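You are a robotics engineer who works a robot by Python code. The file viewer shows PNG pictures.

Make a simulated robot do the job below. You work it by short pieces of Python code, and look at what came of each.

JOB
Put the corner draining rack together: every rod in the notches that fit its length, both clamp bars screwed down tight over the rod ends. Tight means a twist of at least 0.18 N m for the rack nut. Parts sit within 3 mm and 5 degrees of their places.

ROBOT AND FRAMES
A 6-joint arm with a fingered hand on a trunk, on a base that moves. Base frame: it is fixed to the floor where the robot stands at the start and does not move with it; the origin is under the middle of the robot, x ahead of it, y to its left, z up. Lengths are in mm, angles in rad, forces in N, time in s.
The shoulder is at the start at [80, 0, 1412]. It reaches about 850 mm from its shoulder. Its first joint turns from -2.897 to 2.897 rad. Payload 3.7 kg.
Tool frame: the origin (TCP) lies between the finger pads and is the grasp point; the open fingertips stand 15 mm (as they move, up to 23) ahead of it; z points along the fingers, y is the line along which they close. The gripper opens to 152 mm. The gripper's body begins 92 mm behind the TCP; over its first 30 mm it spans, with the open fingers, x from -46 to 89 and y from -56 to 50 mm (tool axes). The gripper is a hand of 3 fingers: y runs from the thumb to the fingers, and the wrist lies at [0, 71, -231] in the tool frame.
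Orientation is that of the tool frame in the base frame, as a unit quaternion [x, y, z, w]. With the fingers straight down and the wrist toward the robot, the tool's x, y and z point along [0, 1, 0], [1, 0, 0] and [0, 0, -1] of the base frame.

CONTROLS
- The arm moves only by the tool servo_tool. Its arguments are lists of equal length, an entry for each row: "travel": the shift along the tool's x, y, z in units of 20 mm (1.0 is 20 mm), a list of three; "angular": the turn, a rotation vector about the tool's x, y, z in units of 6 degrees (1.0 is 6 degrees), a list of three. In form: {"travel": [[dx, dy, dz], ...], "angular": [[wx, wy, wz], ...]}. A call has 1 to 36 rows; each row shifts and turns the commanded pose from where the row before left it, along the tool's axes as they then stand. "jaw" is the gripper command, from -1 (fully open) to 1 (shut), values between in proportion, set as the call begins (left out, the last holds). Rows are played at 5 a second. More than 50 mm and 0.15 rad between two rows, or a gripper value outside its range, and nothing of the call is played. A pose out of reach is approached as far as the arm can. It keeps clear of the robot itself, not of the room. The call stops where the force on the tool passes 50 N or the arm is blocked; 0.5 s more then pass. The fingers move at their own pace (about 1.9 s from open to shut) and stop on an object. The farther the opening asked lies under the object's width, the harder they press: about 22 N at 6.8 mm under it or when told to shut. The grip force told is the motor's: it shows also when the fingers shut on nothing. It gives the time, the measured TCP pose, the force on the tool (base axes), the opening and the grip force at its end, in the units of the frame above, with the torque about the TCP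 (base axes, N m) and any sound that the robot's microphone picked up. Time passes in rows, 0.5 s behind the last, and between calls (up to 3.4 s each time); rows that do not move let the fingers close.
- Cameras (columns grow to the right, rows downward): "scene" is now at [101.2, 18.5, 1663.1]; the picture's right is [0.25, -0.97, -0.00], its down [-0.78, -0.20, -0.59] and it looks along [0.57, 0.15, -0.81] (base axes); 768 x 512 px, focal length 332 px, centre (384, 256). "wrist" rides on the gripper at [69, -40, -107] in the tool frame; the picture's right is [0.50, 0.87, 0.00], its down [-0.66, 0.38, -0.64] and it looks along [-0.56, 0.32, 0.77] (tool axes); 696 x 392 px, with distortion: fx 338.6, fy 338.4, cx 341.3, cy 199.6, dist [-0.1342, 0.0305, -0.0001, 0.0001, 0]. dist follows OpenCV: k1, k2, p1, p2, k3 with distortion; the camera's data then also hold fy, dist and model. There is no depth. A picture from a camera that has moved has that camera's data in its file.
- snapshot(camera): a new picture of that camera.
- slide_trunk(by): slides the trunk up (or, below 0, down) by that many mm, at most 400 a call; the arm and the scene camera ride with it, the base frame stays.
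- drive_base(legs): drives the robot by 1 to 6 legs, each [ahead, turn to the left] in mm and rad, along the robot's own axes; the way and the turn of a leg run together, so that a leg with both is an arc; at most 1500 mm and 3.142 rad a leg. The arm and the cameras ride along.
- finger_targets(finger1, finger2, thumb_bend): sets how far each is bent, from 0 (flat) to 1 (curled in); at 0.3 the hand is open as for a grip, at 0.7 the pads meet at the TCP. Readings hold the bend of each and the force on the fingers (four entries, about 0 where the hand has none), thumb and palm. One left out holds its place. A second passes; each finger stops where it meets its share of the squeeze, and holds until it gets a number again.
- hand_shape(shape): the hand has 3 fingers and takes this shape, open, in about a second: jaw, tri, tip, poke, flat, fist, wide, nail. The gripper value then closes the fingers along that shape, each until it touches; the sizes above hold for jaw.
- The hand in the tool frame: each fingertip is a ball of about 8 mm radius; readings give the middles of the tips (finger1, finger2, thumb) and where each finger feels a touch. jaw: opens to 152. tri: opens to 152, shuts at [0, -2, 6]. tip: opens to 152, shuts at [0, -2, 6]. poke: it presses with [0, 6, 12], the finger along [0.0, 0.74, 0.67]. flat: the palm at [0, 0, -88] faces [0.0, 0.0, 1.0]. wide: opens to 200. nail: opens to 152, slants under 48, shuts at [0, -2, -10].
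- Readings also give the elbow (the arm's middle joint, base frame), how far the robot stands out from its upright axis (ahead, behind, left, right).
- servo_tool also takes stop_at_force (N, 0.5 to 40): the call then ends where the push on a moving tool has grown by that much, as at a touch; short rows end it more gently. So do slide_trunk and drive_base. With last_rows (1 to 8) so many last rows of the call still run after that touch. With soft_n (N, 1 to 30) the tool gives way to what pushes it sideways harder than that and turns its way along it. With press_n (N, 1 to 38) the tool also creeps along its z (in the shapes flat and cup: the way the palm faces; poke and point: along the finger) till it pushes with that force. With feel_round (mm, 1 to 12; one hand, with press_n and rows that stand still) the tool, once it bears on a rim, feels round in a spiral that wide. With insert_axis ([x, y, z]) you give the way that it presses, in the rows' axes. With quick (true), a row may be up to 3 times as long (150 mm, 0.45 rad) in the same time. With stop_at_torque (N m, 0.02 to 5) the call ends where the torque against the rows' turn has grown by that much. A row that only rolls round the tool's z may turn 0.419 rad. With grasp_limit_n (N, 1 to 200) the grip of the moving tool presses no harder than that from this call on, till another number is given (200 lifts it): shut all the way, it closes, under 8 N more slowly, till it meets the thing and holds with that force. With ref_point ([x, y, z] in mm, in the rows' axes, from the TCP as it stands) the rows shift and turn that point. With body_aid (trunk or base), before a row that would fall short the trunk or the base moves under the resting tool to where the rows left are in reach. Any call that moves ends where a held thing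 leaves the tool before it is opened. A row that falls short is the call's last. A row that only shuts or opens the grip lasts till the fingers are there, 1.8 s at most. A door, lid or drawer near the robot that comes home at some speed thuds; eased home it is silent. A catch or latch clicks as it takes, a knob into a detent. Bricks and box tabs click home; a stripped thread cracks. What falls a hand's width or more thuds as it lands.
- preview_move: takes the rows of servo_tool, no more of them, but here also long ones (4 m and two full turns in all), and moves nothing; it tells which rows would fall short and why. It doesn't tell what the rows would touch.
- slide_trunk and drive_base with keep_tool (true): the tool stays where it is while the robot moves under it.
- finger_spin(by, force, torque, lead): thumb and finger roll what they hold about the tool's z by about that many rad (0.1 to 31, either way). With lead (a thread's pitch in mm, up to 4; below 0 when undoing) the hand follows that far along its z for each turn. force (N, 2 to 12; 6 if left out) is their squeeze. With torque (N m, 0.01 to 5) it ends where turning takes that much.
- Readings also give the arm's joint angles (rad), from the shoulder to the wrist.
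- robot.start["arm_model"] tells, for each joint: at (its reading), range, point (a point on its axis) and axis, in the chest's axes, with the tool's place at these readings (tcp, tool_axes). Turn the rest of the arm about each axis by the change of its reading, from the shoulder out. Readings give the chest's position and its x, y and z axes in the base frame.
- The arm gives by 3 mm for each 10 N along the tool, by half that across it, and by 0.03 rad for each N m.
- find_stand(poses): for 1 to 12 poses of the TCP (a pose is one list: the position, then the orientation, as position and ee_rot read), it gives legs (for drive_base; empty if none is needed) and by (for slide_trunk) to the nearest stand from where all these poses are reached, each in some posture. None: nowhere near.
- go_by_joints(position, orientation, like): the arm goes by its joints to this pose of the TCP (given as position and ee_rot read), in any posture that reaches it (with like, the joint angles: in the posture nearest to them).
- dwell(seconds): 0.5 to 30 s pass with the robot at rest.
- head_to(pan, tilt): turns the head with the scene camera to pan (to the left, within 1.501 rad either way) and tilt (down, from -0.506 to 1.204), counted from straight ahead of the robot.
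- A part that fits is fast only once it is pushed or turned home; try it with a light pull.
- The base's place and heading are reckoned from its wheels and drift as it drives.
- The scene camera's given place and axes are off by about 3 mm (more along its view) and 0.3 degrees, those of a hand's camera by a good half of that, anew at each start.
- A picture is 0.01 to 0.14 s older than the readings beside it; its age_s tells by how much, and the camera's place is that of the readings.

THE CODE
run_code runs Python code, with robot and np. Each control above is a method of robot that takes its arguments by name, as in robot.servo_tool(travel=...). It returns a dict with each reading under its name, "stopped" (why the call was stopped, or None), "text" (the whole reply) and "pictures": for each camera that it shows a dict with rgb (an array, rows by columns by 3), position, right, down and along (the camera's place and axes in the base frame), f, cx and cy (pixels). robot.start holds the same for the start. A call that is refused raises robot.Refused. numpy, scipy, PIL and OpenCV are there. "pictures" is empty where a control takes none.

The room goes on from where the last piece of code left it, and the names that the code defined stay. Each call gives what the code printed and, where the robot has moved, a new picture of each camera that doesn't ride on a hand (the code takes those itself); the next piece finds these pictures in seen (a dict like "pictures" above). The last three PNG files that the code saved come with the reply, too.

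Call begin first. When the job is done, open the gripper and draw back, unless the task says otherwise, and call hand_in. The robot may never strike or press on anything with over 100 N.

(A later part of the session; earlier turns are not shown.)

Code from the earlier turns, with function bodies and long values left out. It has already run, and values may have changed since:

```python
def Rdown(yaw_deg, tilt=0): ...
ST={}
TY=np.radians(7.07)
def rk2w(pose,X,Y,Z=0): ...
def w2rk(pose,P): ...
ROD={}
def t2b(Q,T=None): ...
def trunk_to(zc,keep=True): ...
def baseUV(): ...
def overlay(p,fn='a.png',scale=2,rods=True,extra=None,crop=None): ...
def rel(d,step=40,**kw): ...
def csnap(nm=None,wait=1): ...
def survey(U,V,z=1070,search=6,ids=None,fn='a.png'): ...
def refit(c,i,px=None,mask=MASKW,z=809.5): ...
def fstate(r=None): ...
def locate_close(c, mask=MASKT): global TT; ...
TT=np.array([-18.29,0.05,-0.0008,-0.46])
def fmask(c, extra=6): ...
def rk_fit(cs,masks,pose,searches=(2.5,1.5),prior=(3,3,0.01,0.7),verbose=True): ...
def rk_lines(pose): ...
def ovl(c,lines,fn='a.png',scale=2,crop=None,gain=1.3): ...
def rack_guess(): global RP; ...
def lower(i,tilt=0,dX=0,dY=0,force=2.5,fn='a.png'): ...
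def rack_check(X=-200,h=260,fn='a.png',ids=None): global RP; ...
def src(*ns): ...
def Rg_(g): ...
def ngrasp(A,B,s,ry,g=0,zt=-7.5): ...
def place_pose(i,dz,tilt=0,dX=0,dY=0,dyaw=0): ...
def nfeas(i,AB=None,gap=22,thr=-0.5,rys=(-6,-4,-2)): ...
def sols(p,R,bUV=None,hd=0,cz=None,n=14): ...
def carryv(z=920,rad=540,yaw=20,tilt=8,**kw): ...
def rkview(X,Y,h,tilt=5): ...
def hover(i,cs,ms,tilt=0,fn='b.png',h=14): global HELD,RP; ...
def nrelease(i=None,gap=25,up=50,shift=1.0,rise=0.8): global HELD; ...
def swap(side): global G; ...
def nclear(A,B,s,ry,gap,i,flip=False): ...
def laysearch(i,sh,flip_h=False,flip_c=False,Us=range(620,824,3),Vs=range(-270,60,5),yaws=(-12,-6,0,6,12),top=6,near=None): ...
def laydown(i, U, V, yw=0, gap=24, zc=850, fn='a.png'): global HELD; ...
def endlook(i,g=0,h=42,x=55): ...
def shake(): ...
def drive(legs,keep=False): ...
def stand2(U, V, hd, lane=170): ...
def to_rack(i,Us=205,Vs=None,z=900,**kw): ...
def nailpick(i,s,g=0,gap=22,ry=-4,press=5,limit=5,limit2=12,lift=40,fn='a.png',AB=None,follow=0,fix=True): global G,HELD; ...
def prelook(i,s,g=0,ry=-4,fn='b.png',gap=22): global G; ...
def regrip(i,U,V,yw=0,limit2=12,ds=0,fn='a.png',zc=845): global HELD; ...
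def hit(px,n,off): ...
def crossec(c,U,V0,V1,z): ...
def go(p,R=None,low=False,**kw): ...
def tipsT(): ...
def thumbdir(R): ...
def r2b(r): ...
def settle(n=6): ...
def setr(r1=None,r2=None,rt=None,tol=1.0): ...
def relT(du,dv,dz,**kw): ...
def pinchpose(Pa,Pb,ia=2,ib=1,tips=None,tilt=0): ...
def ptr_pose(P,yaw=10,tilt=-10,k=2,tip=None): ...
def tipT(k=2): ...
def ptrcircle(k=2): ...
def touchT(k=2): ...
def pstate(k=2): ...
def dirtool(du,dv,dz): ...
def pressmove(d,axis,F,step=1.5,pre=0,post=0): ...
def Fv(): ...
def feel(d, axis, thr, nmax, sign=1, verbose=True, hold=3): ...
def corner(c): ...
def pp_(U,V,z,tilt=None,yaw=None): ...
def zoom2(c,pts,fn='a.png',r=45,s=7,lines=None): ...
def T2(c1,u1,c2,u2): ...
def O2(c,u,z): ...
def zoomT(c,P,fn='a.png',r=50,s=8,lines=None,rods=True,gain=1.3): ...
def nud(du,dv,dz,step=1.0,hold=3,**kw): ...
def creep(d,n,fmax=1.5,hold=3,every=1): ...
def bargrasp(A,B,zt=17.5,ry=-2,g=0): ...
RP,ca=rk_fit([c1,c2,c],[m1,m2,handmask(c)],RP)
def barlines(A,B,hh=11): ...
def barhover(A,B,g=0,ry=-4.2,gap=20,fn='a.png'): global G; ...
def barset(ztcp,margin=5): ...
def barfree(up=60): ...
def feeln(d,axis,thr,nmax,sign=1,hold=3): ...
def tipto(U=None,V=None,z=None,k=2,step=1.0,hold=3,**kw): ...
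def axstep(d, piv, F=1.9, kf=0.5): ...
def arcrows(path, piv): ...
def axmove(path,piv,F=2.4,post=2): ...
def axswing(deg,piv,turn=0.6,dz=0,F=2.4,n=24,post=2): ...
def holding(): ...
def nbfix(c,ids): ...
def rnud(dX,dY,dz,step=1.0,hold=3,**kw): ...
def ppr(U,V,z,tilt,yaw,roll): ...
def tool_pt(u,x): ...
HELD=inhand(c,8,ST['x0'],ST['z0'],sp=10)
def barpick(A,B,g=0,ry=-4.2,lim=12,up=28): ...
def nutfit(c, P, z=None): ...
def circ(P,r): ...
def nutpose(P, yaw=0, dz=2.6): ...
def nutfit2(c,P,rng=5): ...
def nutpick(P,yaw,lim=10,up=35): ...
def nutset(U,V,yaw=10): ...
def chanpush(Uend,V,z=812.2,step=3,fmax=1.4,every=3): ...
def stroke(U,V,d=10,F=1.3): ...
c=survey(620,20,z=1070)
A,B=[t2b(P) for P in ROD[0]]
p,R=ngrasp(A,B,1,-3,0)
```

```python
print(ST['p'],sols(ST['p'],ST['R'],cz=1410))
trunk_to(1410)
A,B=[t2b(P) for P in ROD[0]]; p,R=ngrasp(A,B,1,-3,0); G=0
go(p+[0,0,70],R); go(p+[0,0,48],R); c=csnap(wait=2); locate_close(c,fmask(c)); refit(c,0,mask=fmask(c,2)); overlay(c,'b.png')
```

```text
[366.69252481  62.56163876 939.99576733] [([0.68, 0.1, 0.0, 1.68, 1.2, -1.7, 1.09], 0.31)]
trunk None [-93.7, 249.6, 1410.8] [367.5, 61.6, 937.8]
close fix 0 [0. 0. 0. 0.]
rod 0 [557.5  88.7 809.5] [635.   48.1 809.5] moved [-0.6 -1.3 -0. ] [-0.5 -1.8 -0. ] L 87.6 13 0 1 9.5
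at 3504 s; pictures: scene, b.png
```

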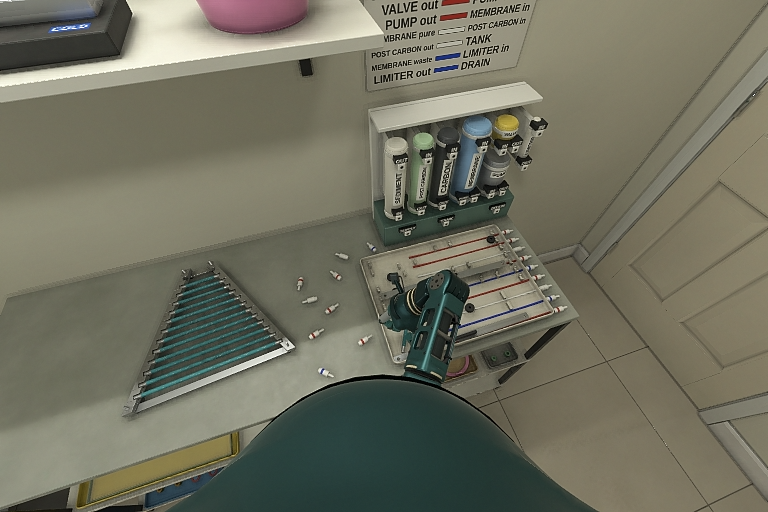

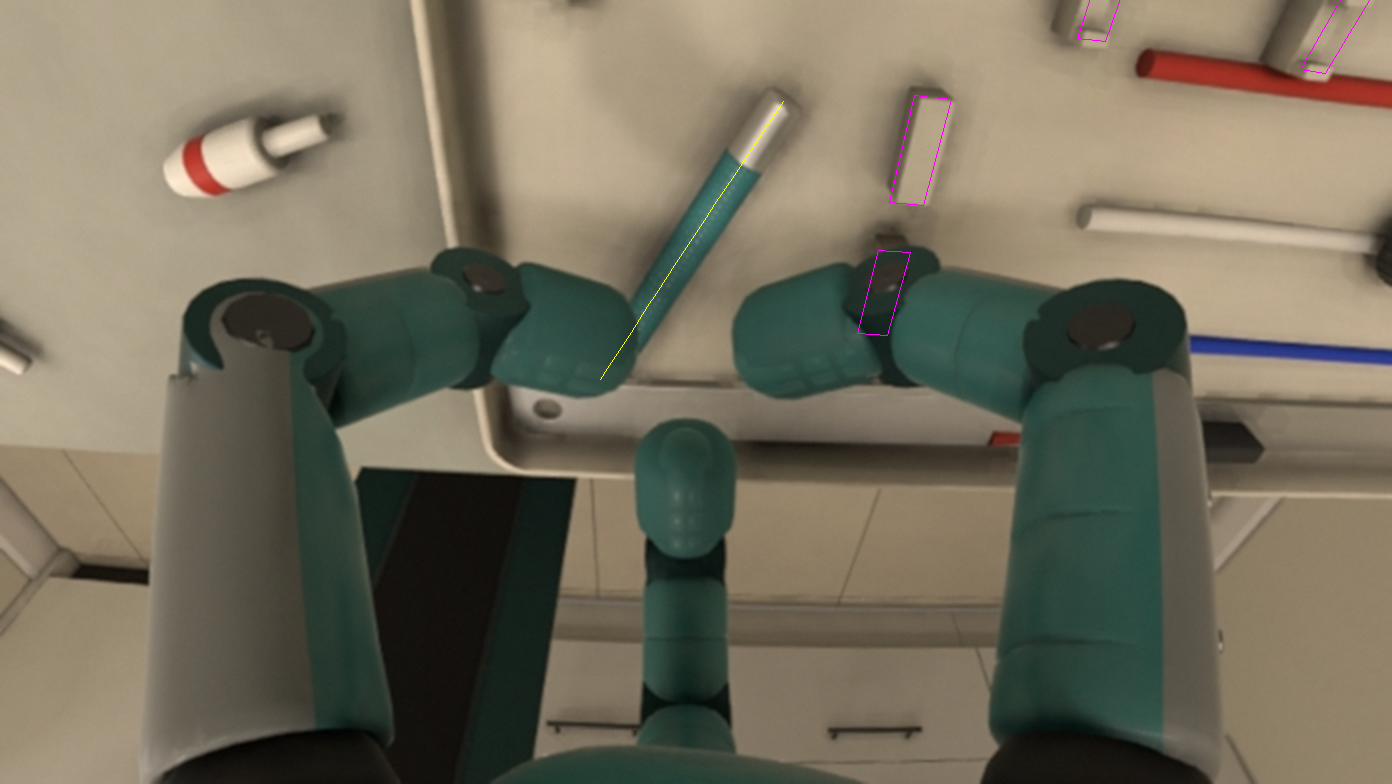

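```python
ok=nailpick(0,1,g=0,ry=-3,limit2=12,lift=40); print(ok,HELD)
```

```text
side fix [0.22 0.5 ] 8
z 801.8 F [-0.17, 0.28, 3.66] T [0.01, 0.0, -0.01] gap 22.4 ff 0.0 [1.5, 1.9, 0.0, 0.1, 1.7, 0.0] [[17.4, 10.1, -10.3], [-16.5, 9.0, -10.2], [0.0, -19.4, -10.0]] [[16.0, 9.2, -1.7], [-16.2, 9.0, -1.4], [0.5, -18.4, -1.8]]  []
z 800.9 F [-0.66, -0.36, 4.81] T [0.05, -0.01, 0.01] gap 9.2 ff 4.3 [6.6, 6.6, 0.0, 0.0, 7.8, 0.1] [[8.2, 3.8, -9.6], [-7.1, 4.2, -9.8], [-0.1, -17.6, -10.1]] [[3.8, 1.6, -6.7], [-4.0, 0.7, -6.8], [-0.1, -12.5, -7.5]]  []
z 802.4 F [0.18, 0.01, 3.64] T [0.04, -0.02, 0.0] gap 8.6 ff 12.2 [11.8, 13.6, 0.1, 0.1, 16.5, 0.1] [[6.5, 4.5, -11.3], [-5.6, 3.4, -10.9], [0.1, -16.9, -11.0]] [[3.7, 0.0, -8.5], [-3.0, 0.4, -7.7], [-0.4, -12.5, -7.7]]  []
z 838.2 F [-0.04, 0.03, -0.16] T [0.01, -0.02, 0.0] gap 8.1 ff 12.0 [11.8, 13.7, 0.0, 0.0, 13.6, 0.0] [[5.5, 4.1, -10.2], [-5.6, 3.4, -10.9], [-0.5, -16.1, -9.7]] [[3.4, -0.2, -7.5], [-3.2, -0.3, -8.4], [0.0, -12.2, -9.6]]  []
inhand [-45.   -6.1  -7.4] [42.5 -5.7 -6.2] n 5 w 9.46 ends [-1, 1] res 0.04 [ 0.   0.  -0.1 -0.2 -0.1  0.  -0. ]
True [array([-44.99696413,  -6.14808222,  -7.41314957]), array([42.49391477, -5.68920663, -6.23605845])]
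at 3516 s; pictures: scene, a.png
```

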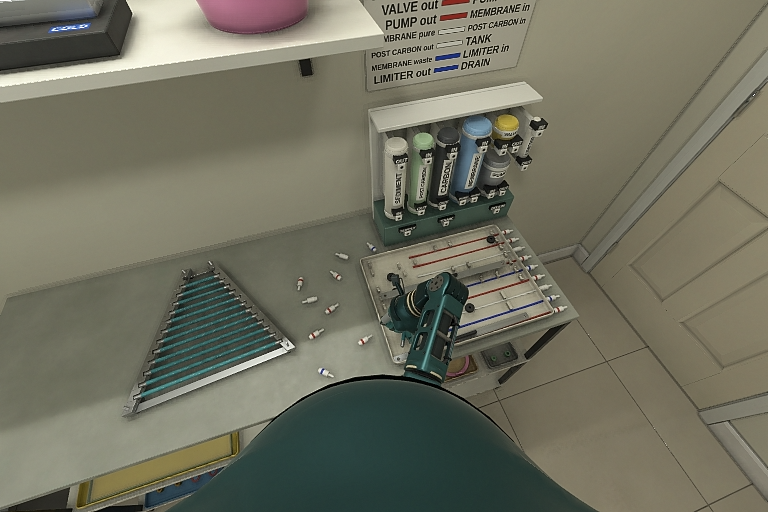

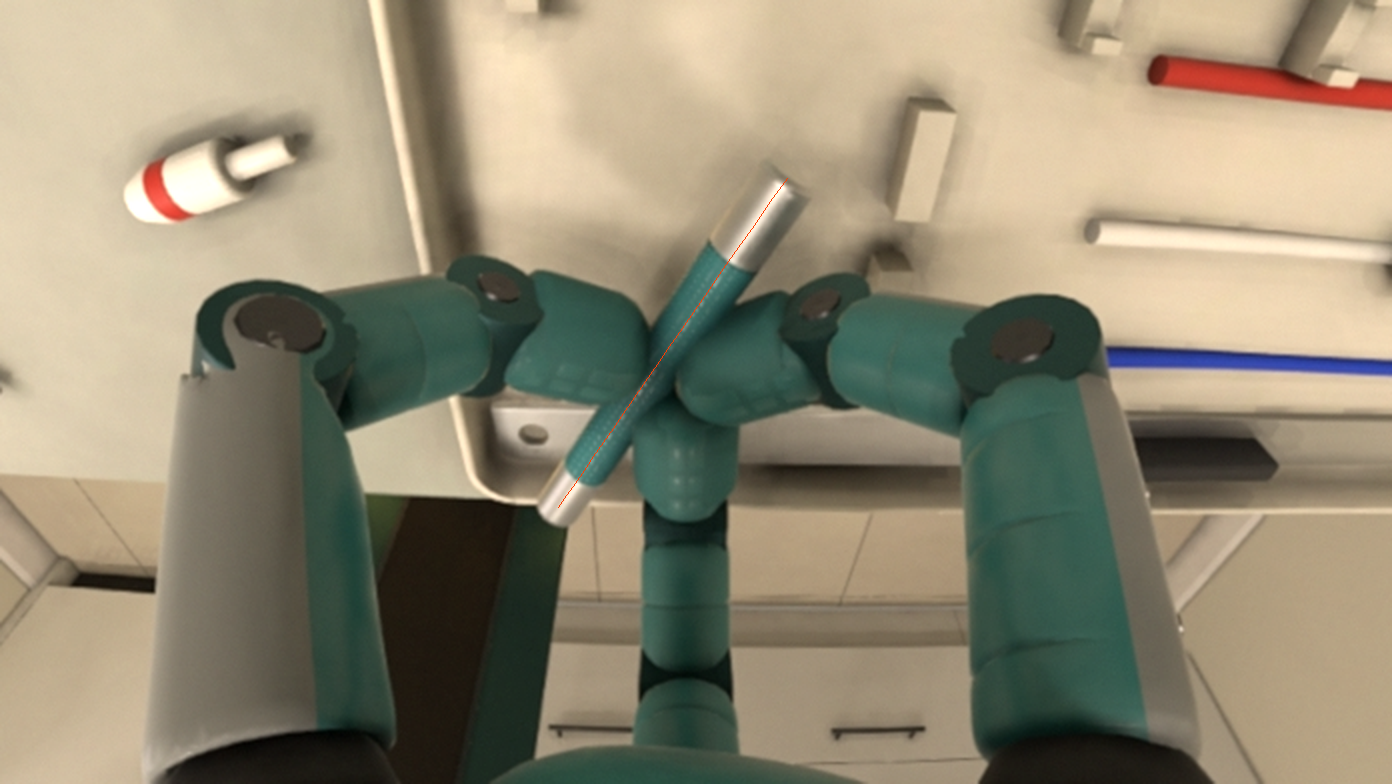

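```python
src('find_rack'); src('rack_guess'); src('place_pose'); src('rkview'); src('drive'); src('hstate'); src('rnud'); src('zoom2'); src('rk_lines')
rack_guess(); print(RP)
for h in (0,45,110):
    p,R=place_pose(0,h,0)
    print(h,[(cz,[s[1] for s in sols(p,R,bUV=(222,745),hd=-0.15,cz=cz)]) for cz in (1130,1160,1190,1230,1290)])
```

```text
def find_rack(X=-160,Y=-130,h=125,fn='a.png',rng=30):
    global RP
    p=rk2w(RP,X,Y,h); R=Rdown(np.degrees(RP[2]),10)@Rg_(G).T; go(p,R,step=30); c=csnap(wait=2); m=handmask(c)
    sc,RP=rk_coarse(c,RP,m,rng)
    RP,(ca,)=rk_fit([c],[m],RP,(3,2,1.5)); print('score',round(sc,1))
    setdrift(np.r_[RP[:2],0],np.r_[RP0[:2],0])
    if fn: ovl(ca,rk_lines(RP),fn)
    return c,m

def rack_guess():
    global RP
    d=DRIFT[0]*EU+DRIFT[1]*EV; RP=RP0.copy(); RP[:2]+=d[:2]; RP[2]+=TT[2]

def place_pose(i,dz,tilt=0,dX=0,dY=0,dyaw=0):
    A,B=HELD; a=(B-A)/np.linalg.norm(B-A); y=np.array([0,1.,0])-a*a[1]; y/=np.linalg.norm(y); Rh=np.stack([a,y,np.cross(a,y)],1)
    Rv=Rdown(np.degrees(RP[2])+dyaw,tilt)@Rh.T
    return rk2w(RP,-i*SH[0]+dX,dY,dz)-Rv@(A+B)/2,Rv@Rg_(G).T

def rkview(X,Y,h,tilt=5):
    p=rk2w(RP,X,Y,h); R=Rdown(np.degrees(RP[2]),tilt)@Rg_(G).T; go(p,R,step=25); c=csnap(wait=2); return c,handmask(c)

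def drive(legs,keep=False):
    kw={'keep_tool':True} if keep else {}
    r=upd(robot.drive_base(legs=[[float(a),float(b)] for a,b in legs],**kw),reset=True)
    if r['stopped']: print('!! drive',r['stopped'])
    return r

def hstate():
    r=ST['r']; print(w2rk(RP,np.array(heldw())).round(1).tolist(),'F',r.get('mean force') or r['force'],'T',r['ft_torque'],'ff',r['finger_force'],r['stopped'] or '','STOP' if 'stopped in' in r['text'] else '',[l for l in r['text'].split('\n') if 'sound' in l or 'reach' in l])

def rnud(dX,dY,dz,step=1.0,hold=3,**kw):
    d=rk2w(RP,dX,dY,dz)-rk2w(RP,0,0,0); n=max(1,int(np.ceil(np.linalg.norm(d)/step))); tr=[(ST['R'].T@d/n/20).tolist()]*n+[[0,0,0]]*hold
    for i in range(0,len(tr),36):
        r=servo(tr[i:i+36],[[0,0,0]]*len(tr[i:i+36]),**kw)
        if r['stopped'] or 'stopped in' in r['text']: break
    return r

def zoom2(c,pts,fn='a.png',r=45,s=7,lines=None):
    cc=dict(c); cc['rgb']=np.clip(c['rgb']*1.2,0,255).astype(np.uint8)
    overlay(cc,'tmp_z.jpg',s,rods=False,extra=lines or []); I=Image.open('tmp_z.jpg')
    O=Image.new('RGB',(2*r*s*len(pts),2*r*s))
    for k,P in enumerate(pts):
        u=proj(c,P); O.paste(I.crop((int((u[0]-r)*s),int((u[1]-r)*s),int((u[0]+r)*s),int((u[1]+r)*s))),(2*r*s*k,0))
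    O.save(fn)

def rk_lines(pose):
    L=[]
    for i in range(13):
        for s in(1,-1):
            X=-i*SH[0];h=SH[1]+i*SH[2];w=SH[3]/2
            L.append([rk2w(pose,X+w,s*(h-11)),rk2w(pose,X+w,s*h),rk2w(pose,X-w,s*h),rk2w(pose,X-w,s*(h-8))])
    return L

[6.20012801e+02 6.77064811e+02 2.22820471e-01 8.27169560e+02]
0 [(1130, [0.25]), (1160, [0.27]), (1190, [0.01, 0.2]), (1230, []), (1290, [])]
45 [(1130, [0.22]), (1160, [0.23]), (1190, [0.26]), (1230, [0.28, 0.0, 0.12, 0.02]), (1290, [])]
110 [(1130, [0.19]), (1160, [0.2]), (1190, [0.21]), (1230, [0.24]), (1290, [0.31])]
at 3516 s; pictures: none, as the robot has not moved
```

```python
rel([0,0,885-ST['p'][2]],step=15)
b=baseUV(); go(t2b([700,b[1]-90,900]),Rdown(np.degrees(TY+TT[2])+8,5)@Rg_(G).T,step=30)
trunk_to(1290)
c1,m1=to_rack(0,222,745,X=-120,fn='a.png'); fstate()
```

```text
trunk None [-93.3, 249.6, 1290.0] [422.8, 221.8, 899.4]
stand [221. 732.] -0.198 hand [490. 608. 899.]
z 898.9 F [-0.1, 0.6, 0.8] T [-0.01, -0.01, 0.01] gap 8.0 ff 12.1 [12.8, 14.8, 0.1, 0.0, 13.8, 0.1] [[5.5, 4.1, -10.2], [-5.6, 3.4, -10.9], [-0.5, -16.1, -9.7]] [[3.0, 0.1, -8.3], [-2.5, 0.3, -7.3], [0.3, -11.7, -9.1]]  []
rack [618.6751, 665.8377, 0.225, 827.6274] d [-0.732, -0.324, 0.002, 0.458] [19] res 0.05
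score 4.5
z 951.6 F [0.28, 0.52, -0.23] T [-0.01, 0.01, -0.01] gap 8.0 ff 11.5 [12.9, 14.9, 0.1, 0.0, 13.8, 0.0] [[5.5, 4.1, -10.2], [-5.6, 3.4, -10.9], [-0.5, -16.1, -9.7]] [[3.0, 0.1, -7.8], [-3.3, -0.2, -7.2], [0.5, -12.1, -8.4]]  []
at 3561 s; pictures: scene, a.png
```

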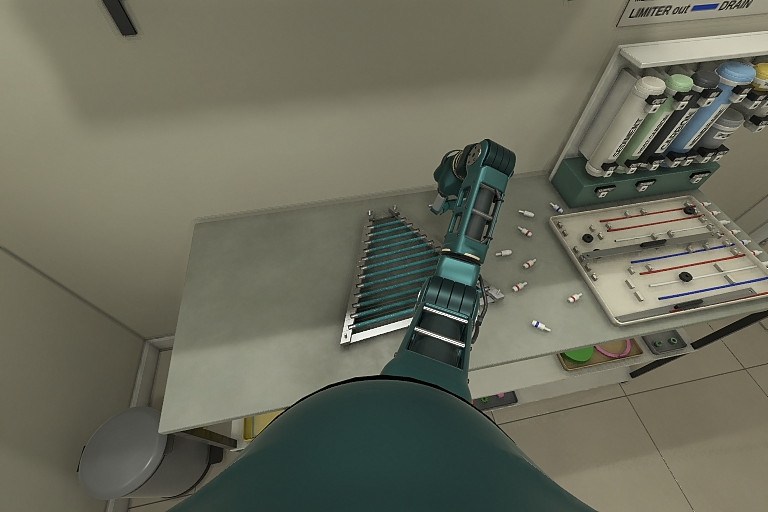

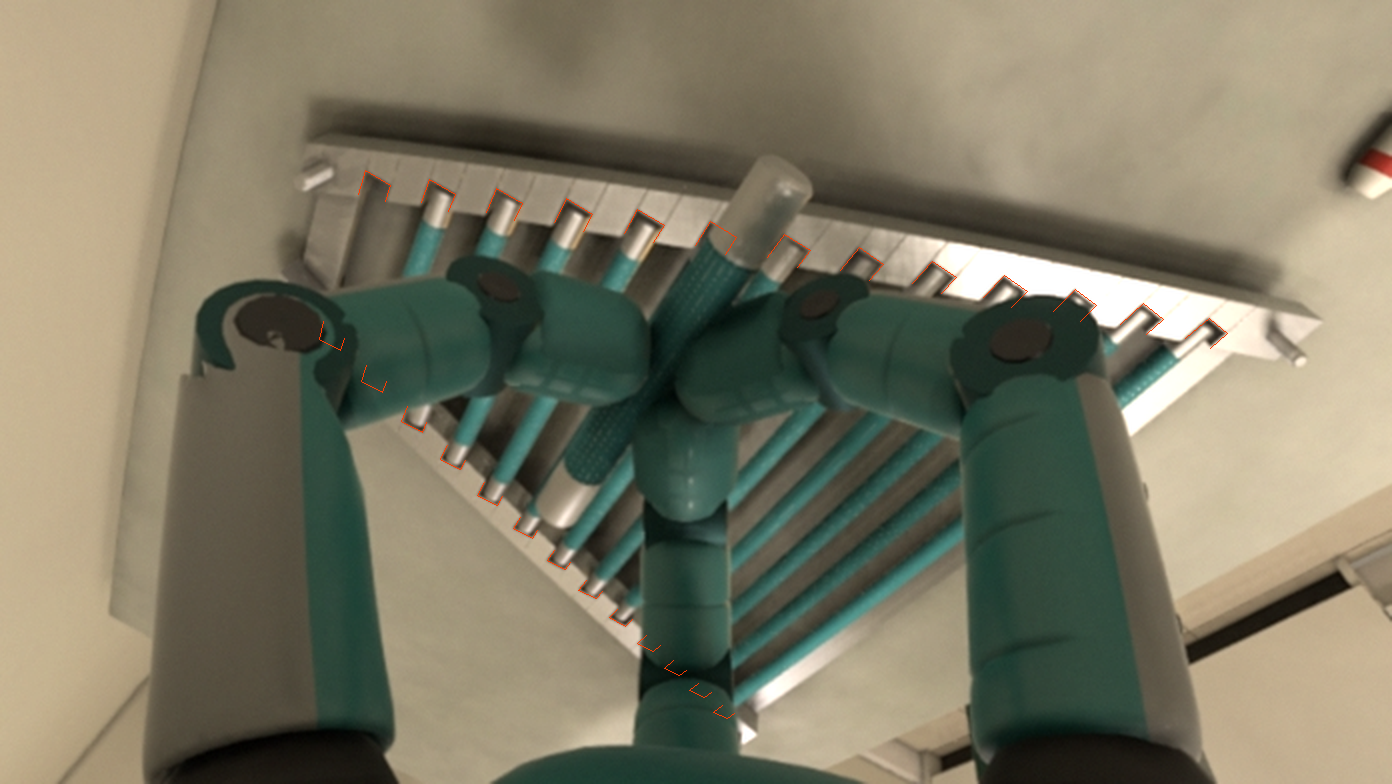

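```python
print(baseUV())
for h in (0,45):
    p,R=place_pose(0,h,0); print(h,[(cz,[s[1] for s in sols(p,R,cz=cz)]) for cz in (1130,1160,1190)])
c2,m2=rkview(-50,-70,100,5); trunk_to(1160)
c2,m2=rkview(-25,-60,75,3)
RP,ca=rk_fit([c1,c2],[m1,m2],RP); ovl(ca[-1],rk_lines(RP),'a.png')
```

```text
[223.84370114 742.62955217]
0 [(1130, []), (1160, [0.27]), (1190, [])]
45 [(1130, [0.21]), (1160, [0.23]), (1190, [0.25])]
trunk None [-126.1, 719.5, 1161.7] [585.5, 585.6, 930.2]
rack [618.7096, 665.7202, 0.2248, 827.8414] d [0.035, -0.118, -0.0, 0.214] [19, 16] res 0.07
at 3566 s; pictures: scene, a.png
```

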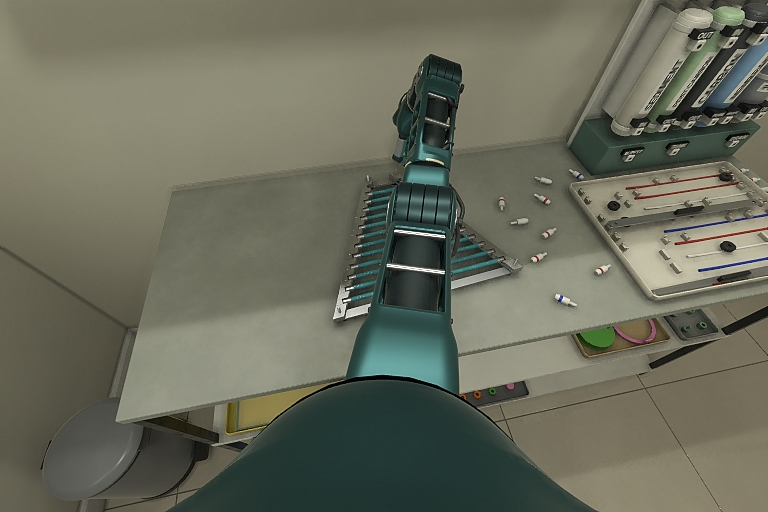

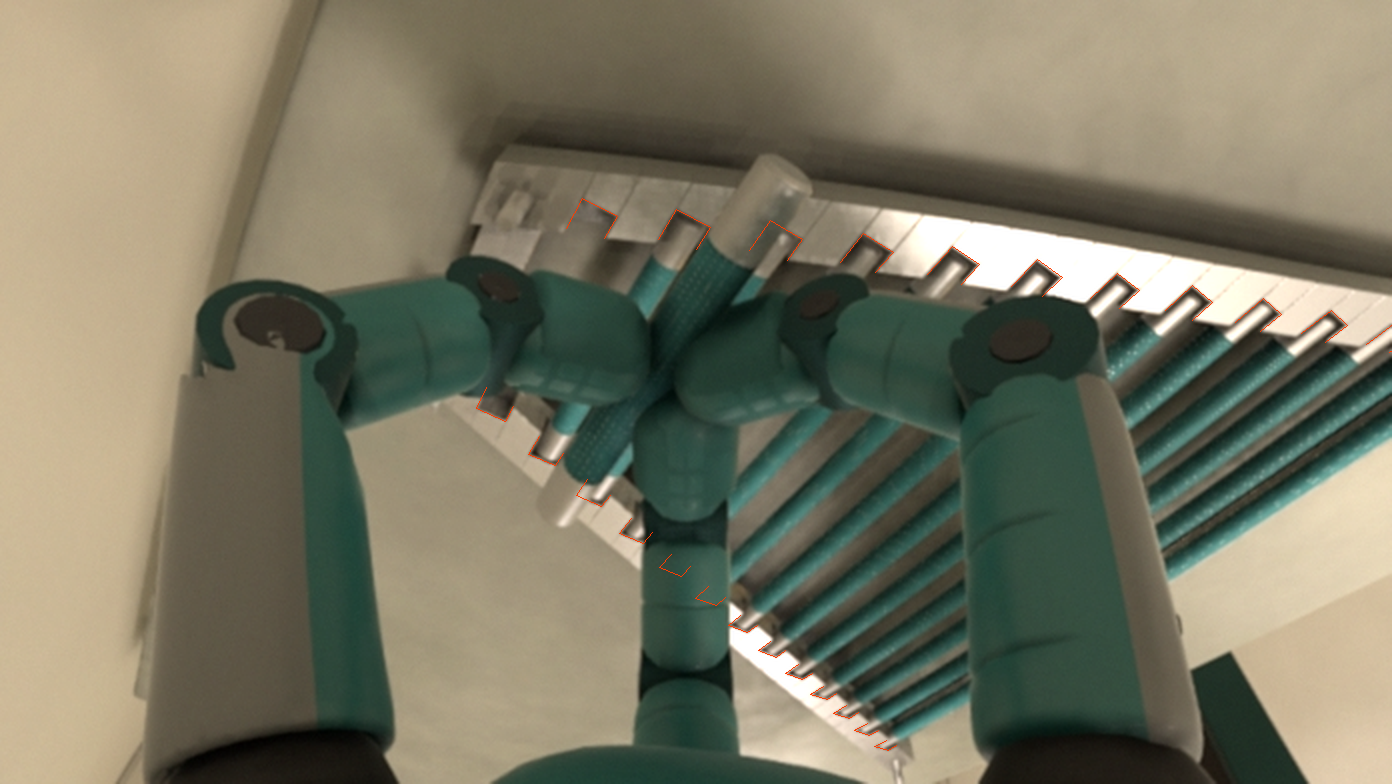

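```python
print(w2rk(RP,T2(c1,(362,200),c2,(541,232))).round(1), w2rk(RP,T2(c1,(316,195),c2,(483,226))).round(1))
c3=hover(0,[c1,c2],[m1,m2],tilt=0,fn='b.png')
nb=nbfix(c3,[1,2,3])
zoom2(c3,[rk2w(RP,0,-44,0),rk2w(RP,0,44,0)],lines=rk_lines(RP))
```

```text
[ 12.1 -19.5 -20.1] [ 29.1 -15.3 -12.8]
code100:42: RuntimeWarning: Mean of empty slice.
  if verbose: print('inhand',(A*F).round(1),(B*F).round(1),'n',len(ob),'w',np.round(np.median([o[2] for o in ob] or [0]),2),'ends',[e[0] for e in Es],'res',np.abs(s.fun[:len(ob)]).mean().round(2),s.fun[len(ob):].round(1))
inhand [-44.8  -5.3  -7.7] [42.6 -5.3 -5.7] n 0 w 0.0 ends [-1, 1] res nan [-0.1  0.3 -0.1 -0.2 -0.  -0.  -0. ]
z 865.4 F [0.04, 0.01, -0.62] T [0.02, 0.0, 0.0] gap 7.9 ff 11.7 [0.1, 14.8, 0.1, 0.0, 13.9, 0.0] [[5.5, 4.1, -10.2], [-5.6, 3.4, -10.9], [-0.5, -16.9, -11.3]] [None, [-2.2, -0.4, -7.8], [0.1, -11.8, -9.6]]  []
inhand [-44.8  -6.9  -7.6] [42.7 -5.4 -5.8] n 4 w 9.06 ends [-1, 1] res 0.2 [-0.2  0.4 -0.1  0.3 -0.3 -0.  -0.1]
z 835.6 F [0.17, 0.06, -0.31] T [0.02, 0.0, -0.01] gap 7.9 ff 11.7 [0.1, 14.8, 0.0, 0.0, 13.9, 0.1] [[5.5, 4.1, -10.2], [-5.6, 3.4, -10.9], [-0.5, -16.9, -11.3]] [None, [-2.7, -0.9, -6.3], [0.9, -12.2, -9.4]]  []
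inhand [-44.7  -6.8  -7.6] [42.7 -6.3 -5.7] n 6 w 9.83 ends [-1, 1] res 0.42 [-0.2  0.4 -0.1  0.1 -0.1 -0.1 -0.1]
rack [618.5628, 665.5559, 0.225, 827.7729] d [-0.147, -0.164, 0.0, -0.068] [19, 15, 9, 7] res 0.05
[[-0.7, 43.7, 14.4], [0.3, -43.7, 14.2]] F [0.17, 0.06, -0.31] T [0.02, 0.0, -0.01] ff 11.7   []
2 [-48.7  65.6  -4.5] [-48.8 -65.9  -4.5] 3 [ 1.18 -0.03]
3 [-73.   76.5  -4.5] [-73.6 -75.3  -4.5] 7 [ 1.58 -0.24]
at 3570 s; pictures: scene, b.png, a.png
```

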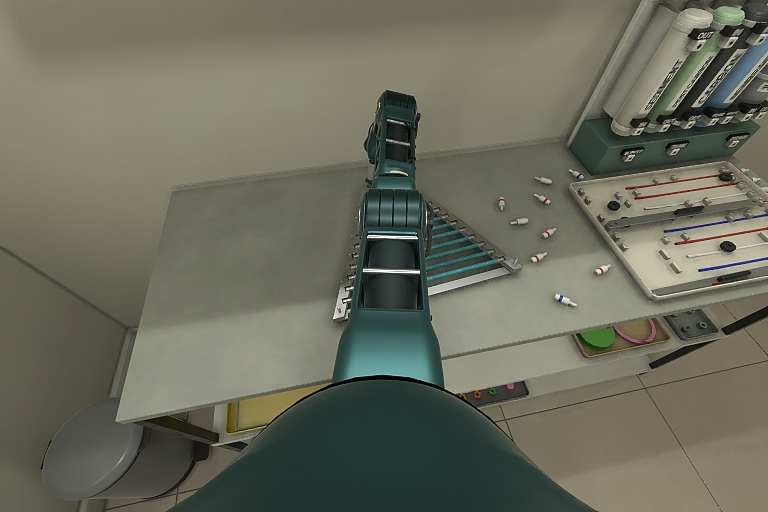

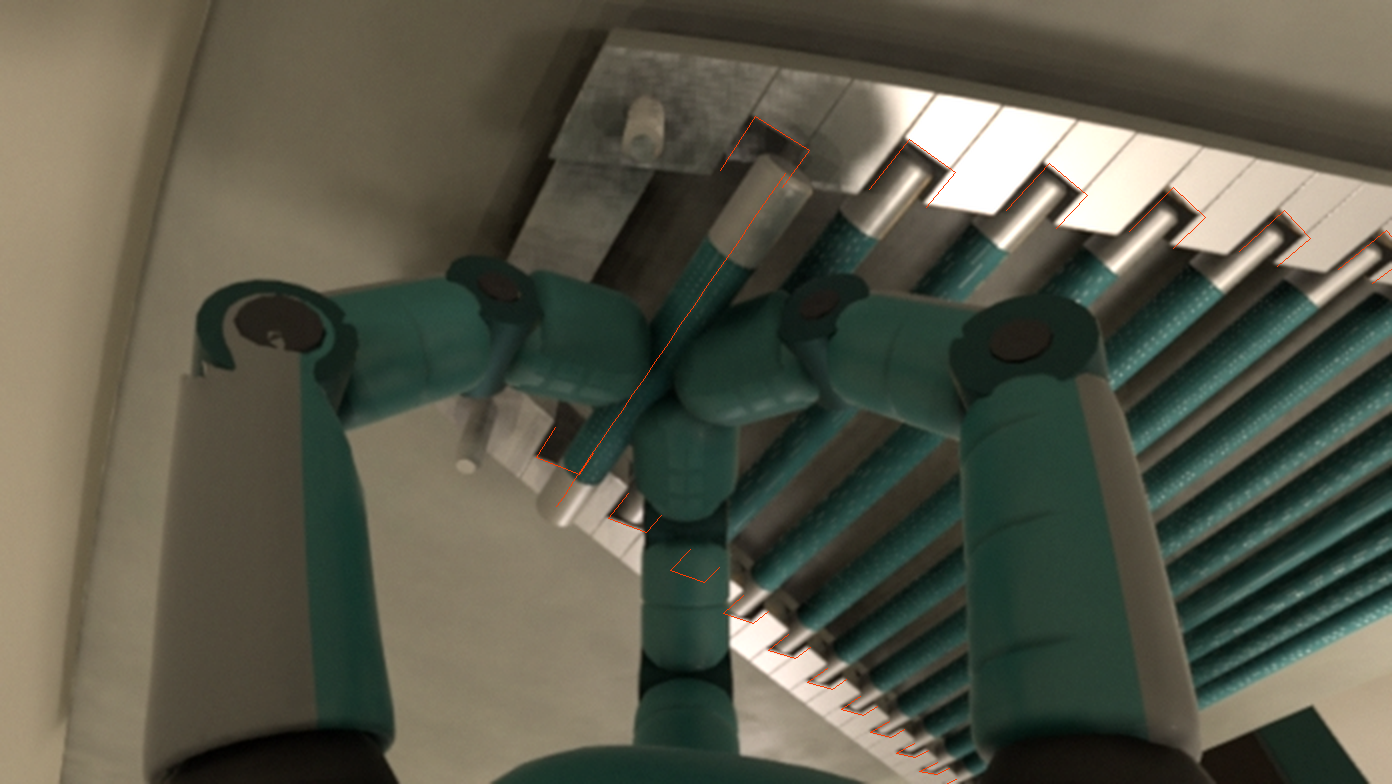

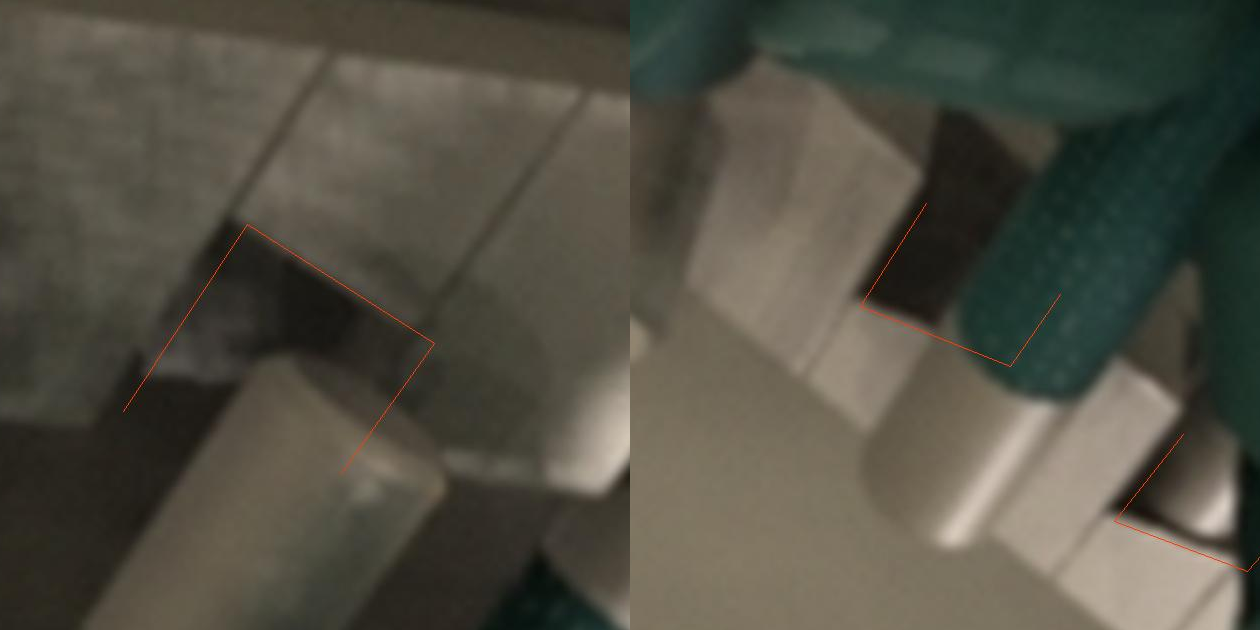

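```python
z=lower(0,0,dX=0.9,force=2.5,fn='b.png'); print(z); fstate()
c=csnap(wait=0); zoom2(c,[rk2w(RP,0,-44,0),rk2w(RP,0,44,0)],lines=rk_lines(RP))
```

```text
[[1.5, 43.4, 1.4], [1.5, -44.1, 1.1]] F [0.24, 0.07, 1.55] T [0.01, 0.07, 0.0] ff 5.0   []
1.0616912469956787
z 822.3 F [0.24, 0.07, 1.55] T [0.01, 0.07, 0.0] gap 8.0 ff 5.0 [0.0, 1.4, 0.0, 0.1, 6.4, 0.0] [[6.7, 4.2, -10.3], [-6.1, 3.8, -9.5], [0.0, -16.7, -10.1]] [None, [-26.0, 17.6, -5.8], [0.3, -11.6, -8.5]]  []
at 3574 s; pictures: scene, b.png, a.png
```

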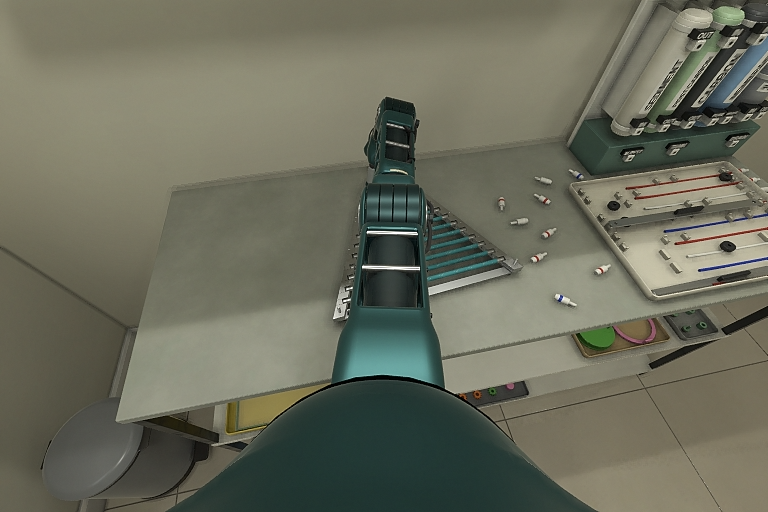

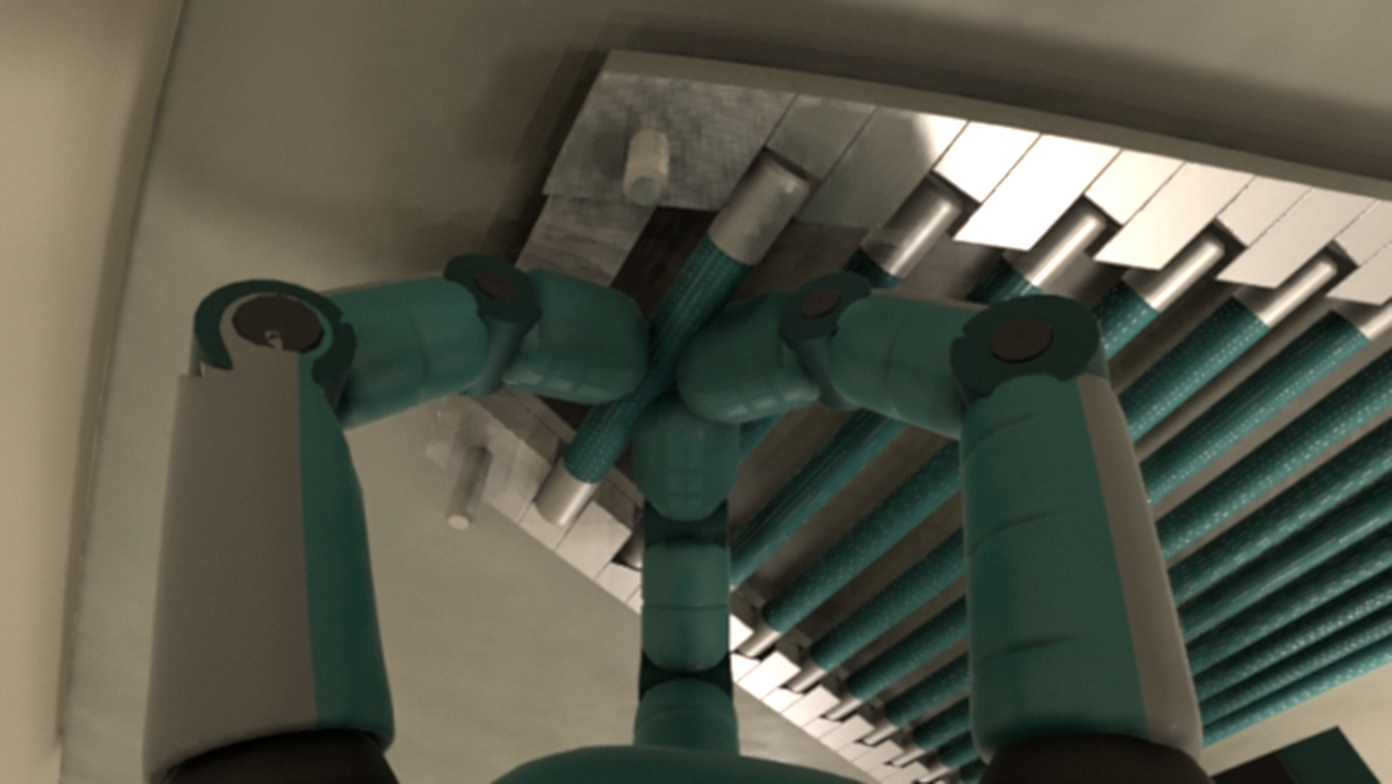

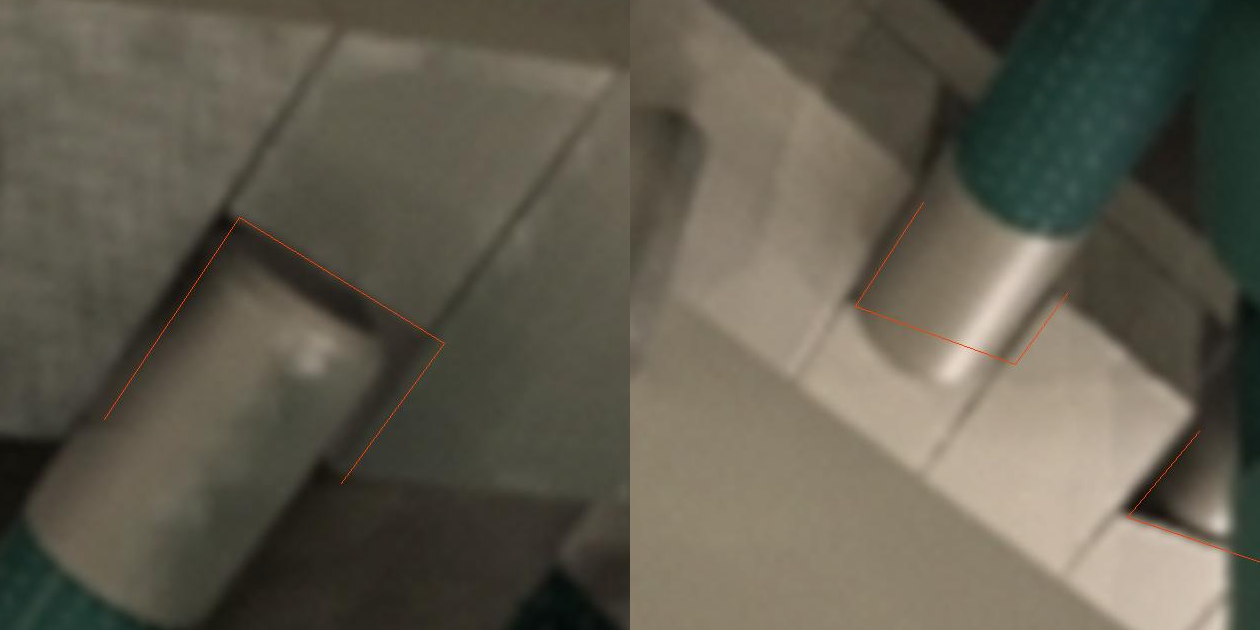

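```python
ok=nrelease(0,gap=20,up=70,rise=1.0,shift=0.3); print(ok)
if ok:
    rel([0,0,110]); ca=rack_check(-90,260,'a.png',ids=[0,1,2,3,4,5,6])
```

```text
z 824.1 F [0.98, 0.27, 0.66] T [-0.02, 0.02, -0.03] gap 20.8 ff 0.0 [0.0, 1.5, 0.1, 0.1, 0.0, 0.0] [[16.0, 8.7, -10.5], [-16.1, 9.5, -8.5], [-0.3, -18.6, -10.5]] [None, [-16.7, 15.7, -1.8], None]  []
z 825.7 F [0.75, 0.36, 0.11] T [0.02, 0.0, 0.0] gap 20.7 ff 0.1 [0.0, 0.0, 0.0, 0.0, 0.0, 0.0] [[16.0, 8.7, -10.5], [-17.2, 10.1, -9.1], [-0.3, -18.6, -10.5]] None  []
True
rack [619.1064, 666.5077, 0.2245, 827.234] d [0.544, 0.952, -0.0, -0.539] [16] res 0.02
0 want X 0.0 [-0.1 44.1 -5. ] [ -0.5 -42.8  -5. ] 1 1 L 86.9 w 10.8
1 want X -25.0 [-25.1  55.4  -5. ] [-25.6 -53.4  -5. ] 1 1 L 108.9 w 10.97
2 want X -49.9 [-49.8  65.3  -5. ] [-50.2 -65.8  -5. ] 1 1 L 131.1 w 10.81
3 want X -74.9 [-74.4  77.8  -5. ] [-75.2 -75.4  -5. ] 1 1 L 153.2 w 10.83
4 want X -99.9 [-101.    88.7   -5. ] [-100.8  -86.2   -5. ] 1 1 L 174.9 w 10.94
5 want X -124.8 [-125.1   99.7   -5. ] [-125.8  -97.6   -5. ] 1 1 L 197.3 w 10.81
6 want X -149.8 [-151.6  109.9   -5. ] [-151.  -109.6   -5. ] 1 1 L 219.5 w 10.73
at 3586 s; pictures: scene, a.png
```

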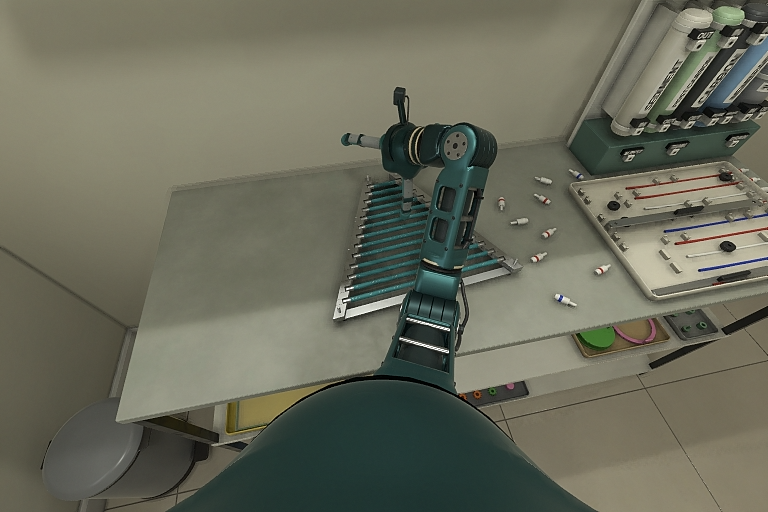

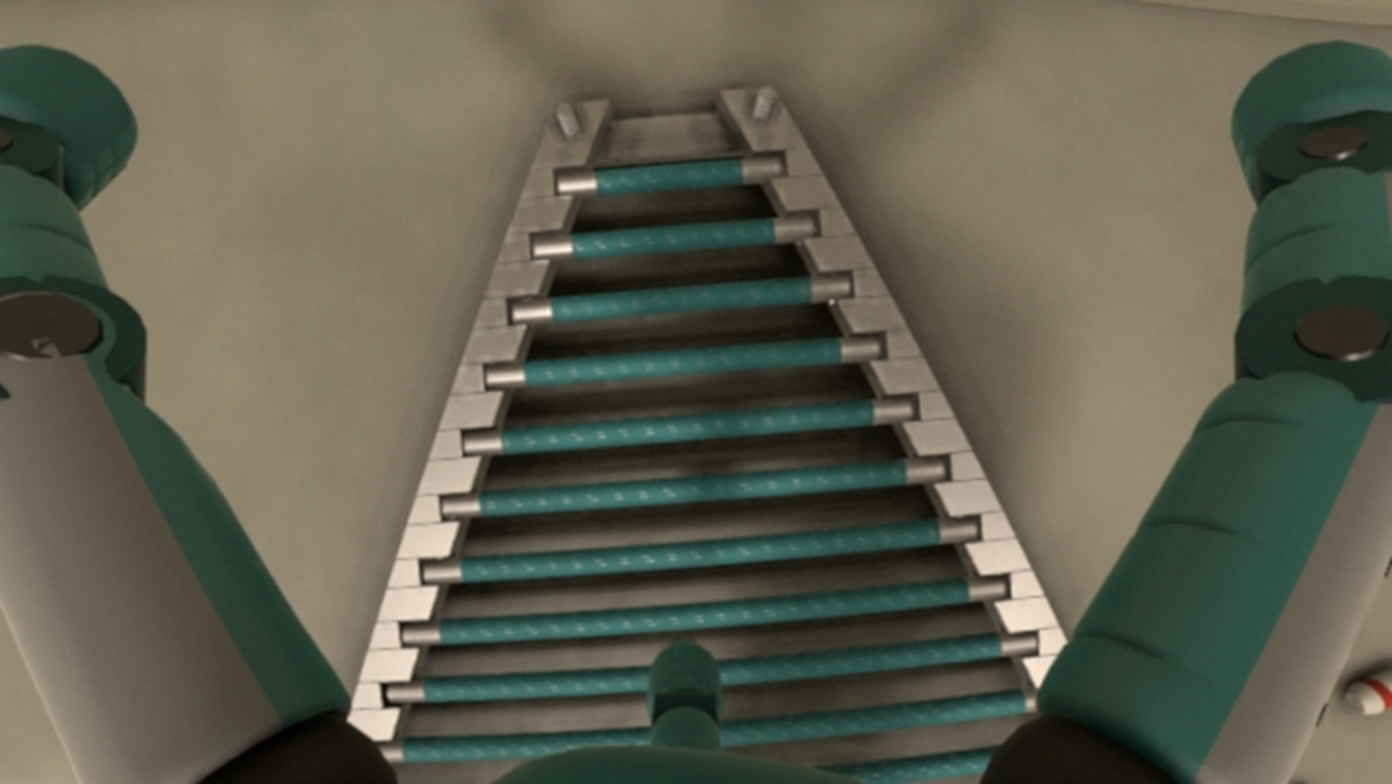

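```python
trunk_to(1290)
G=0
ca,_=rkview(-170,-215,80,5); ovl(ca,[],'a.png')
cb,_=rkview(-170,0,80,5); ovl(cb,[],'b.png')
```

```text
trunk None [-124.1, 720.5, 1290.2] [537.6, 649.2, 954.2]
at 3594 s; pictures: scene, a.png, b.png
```

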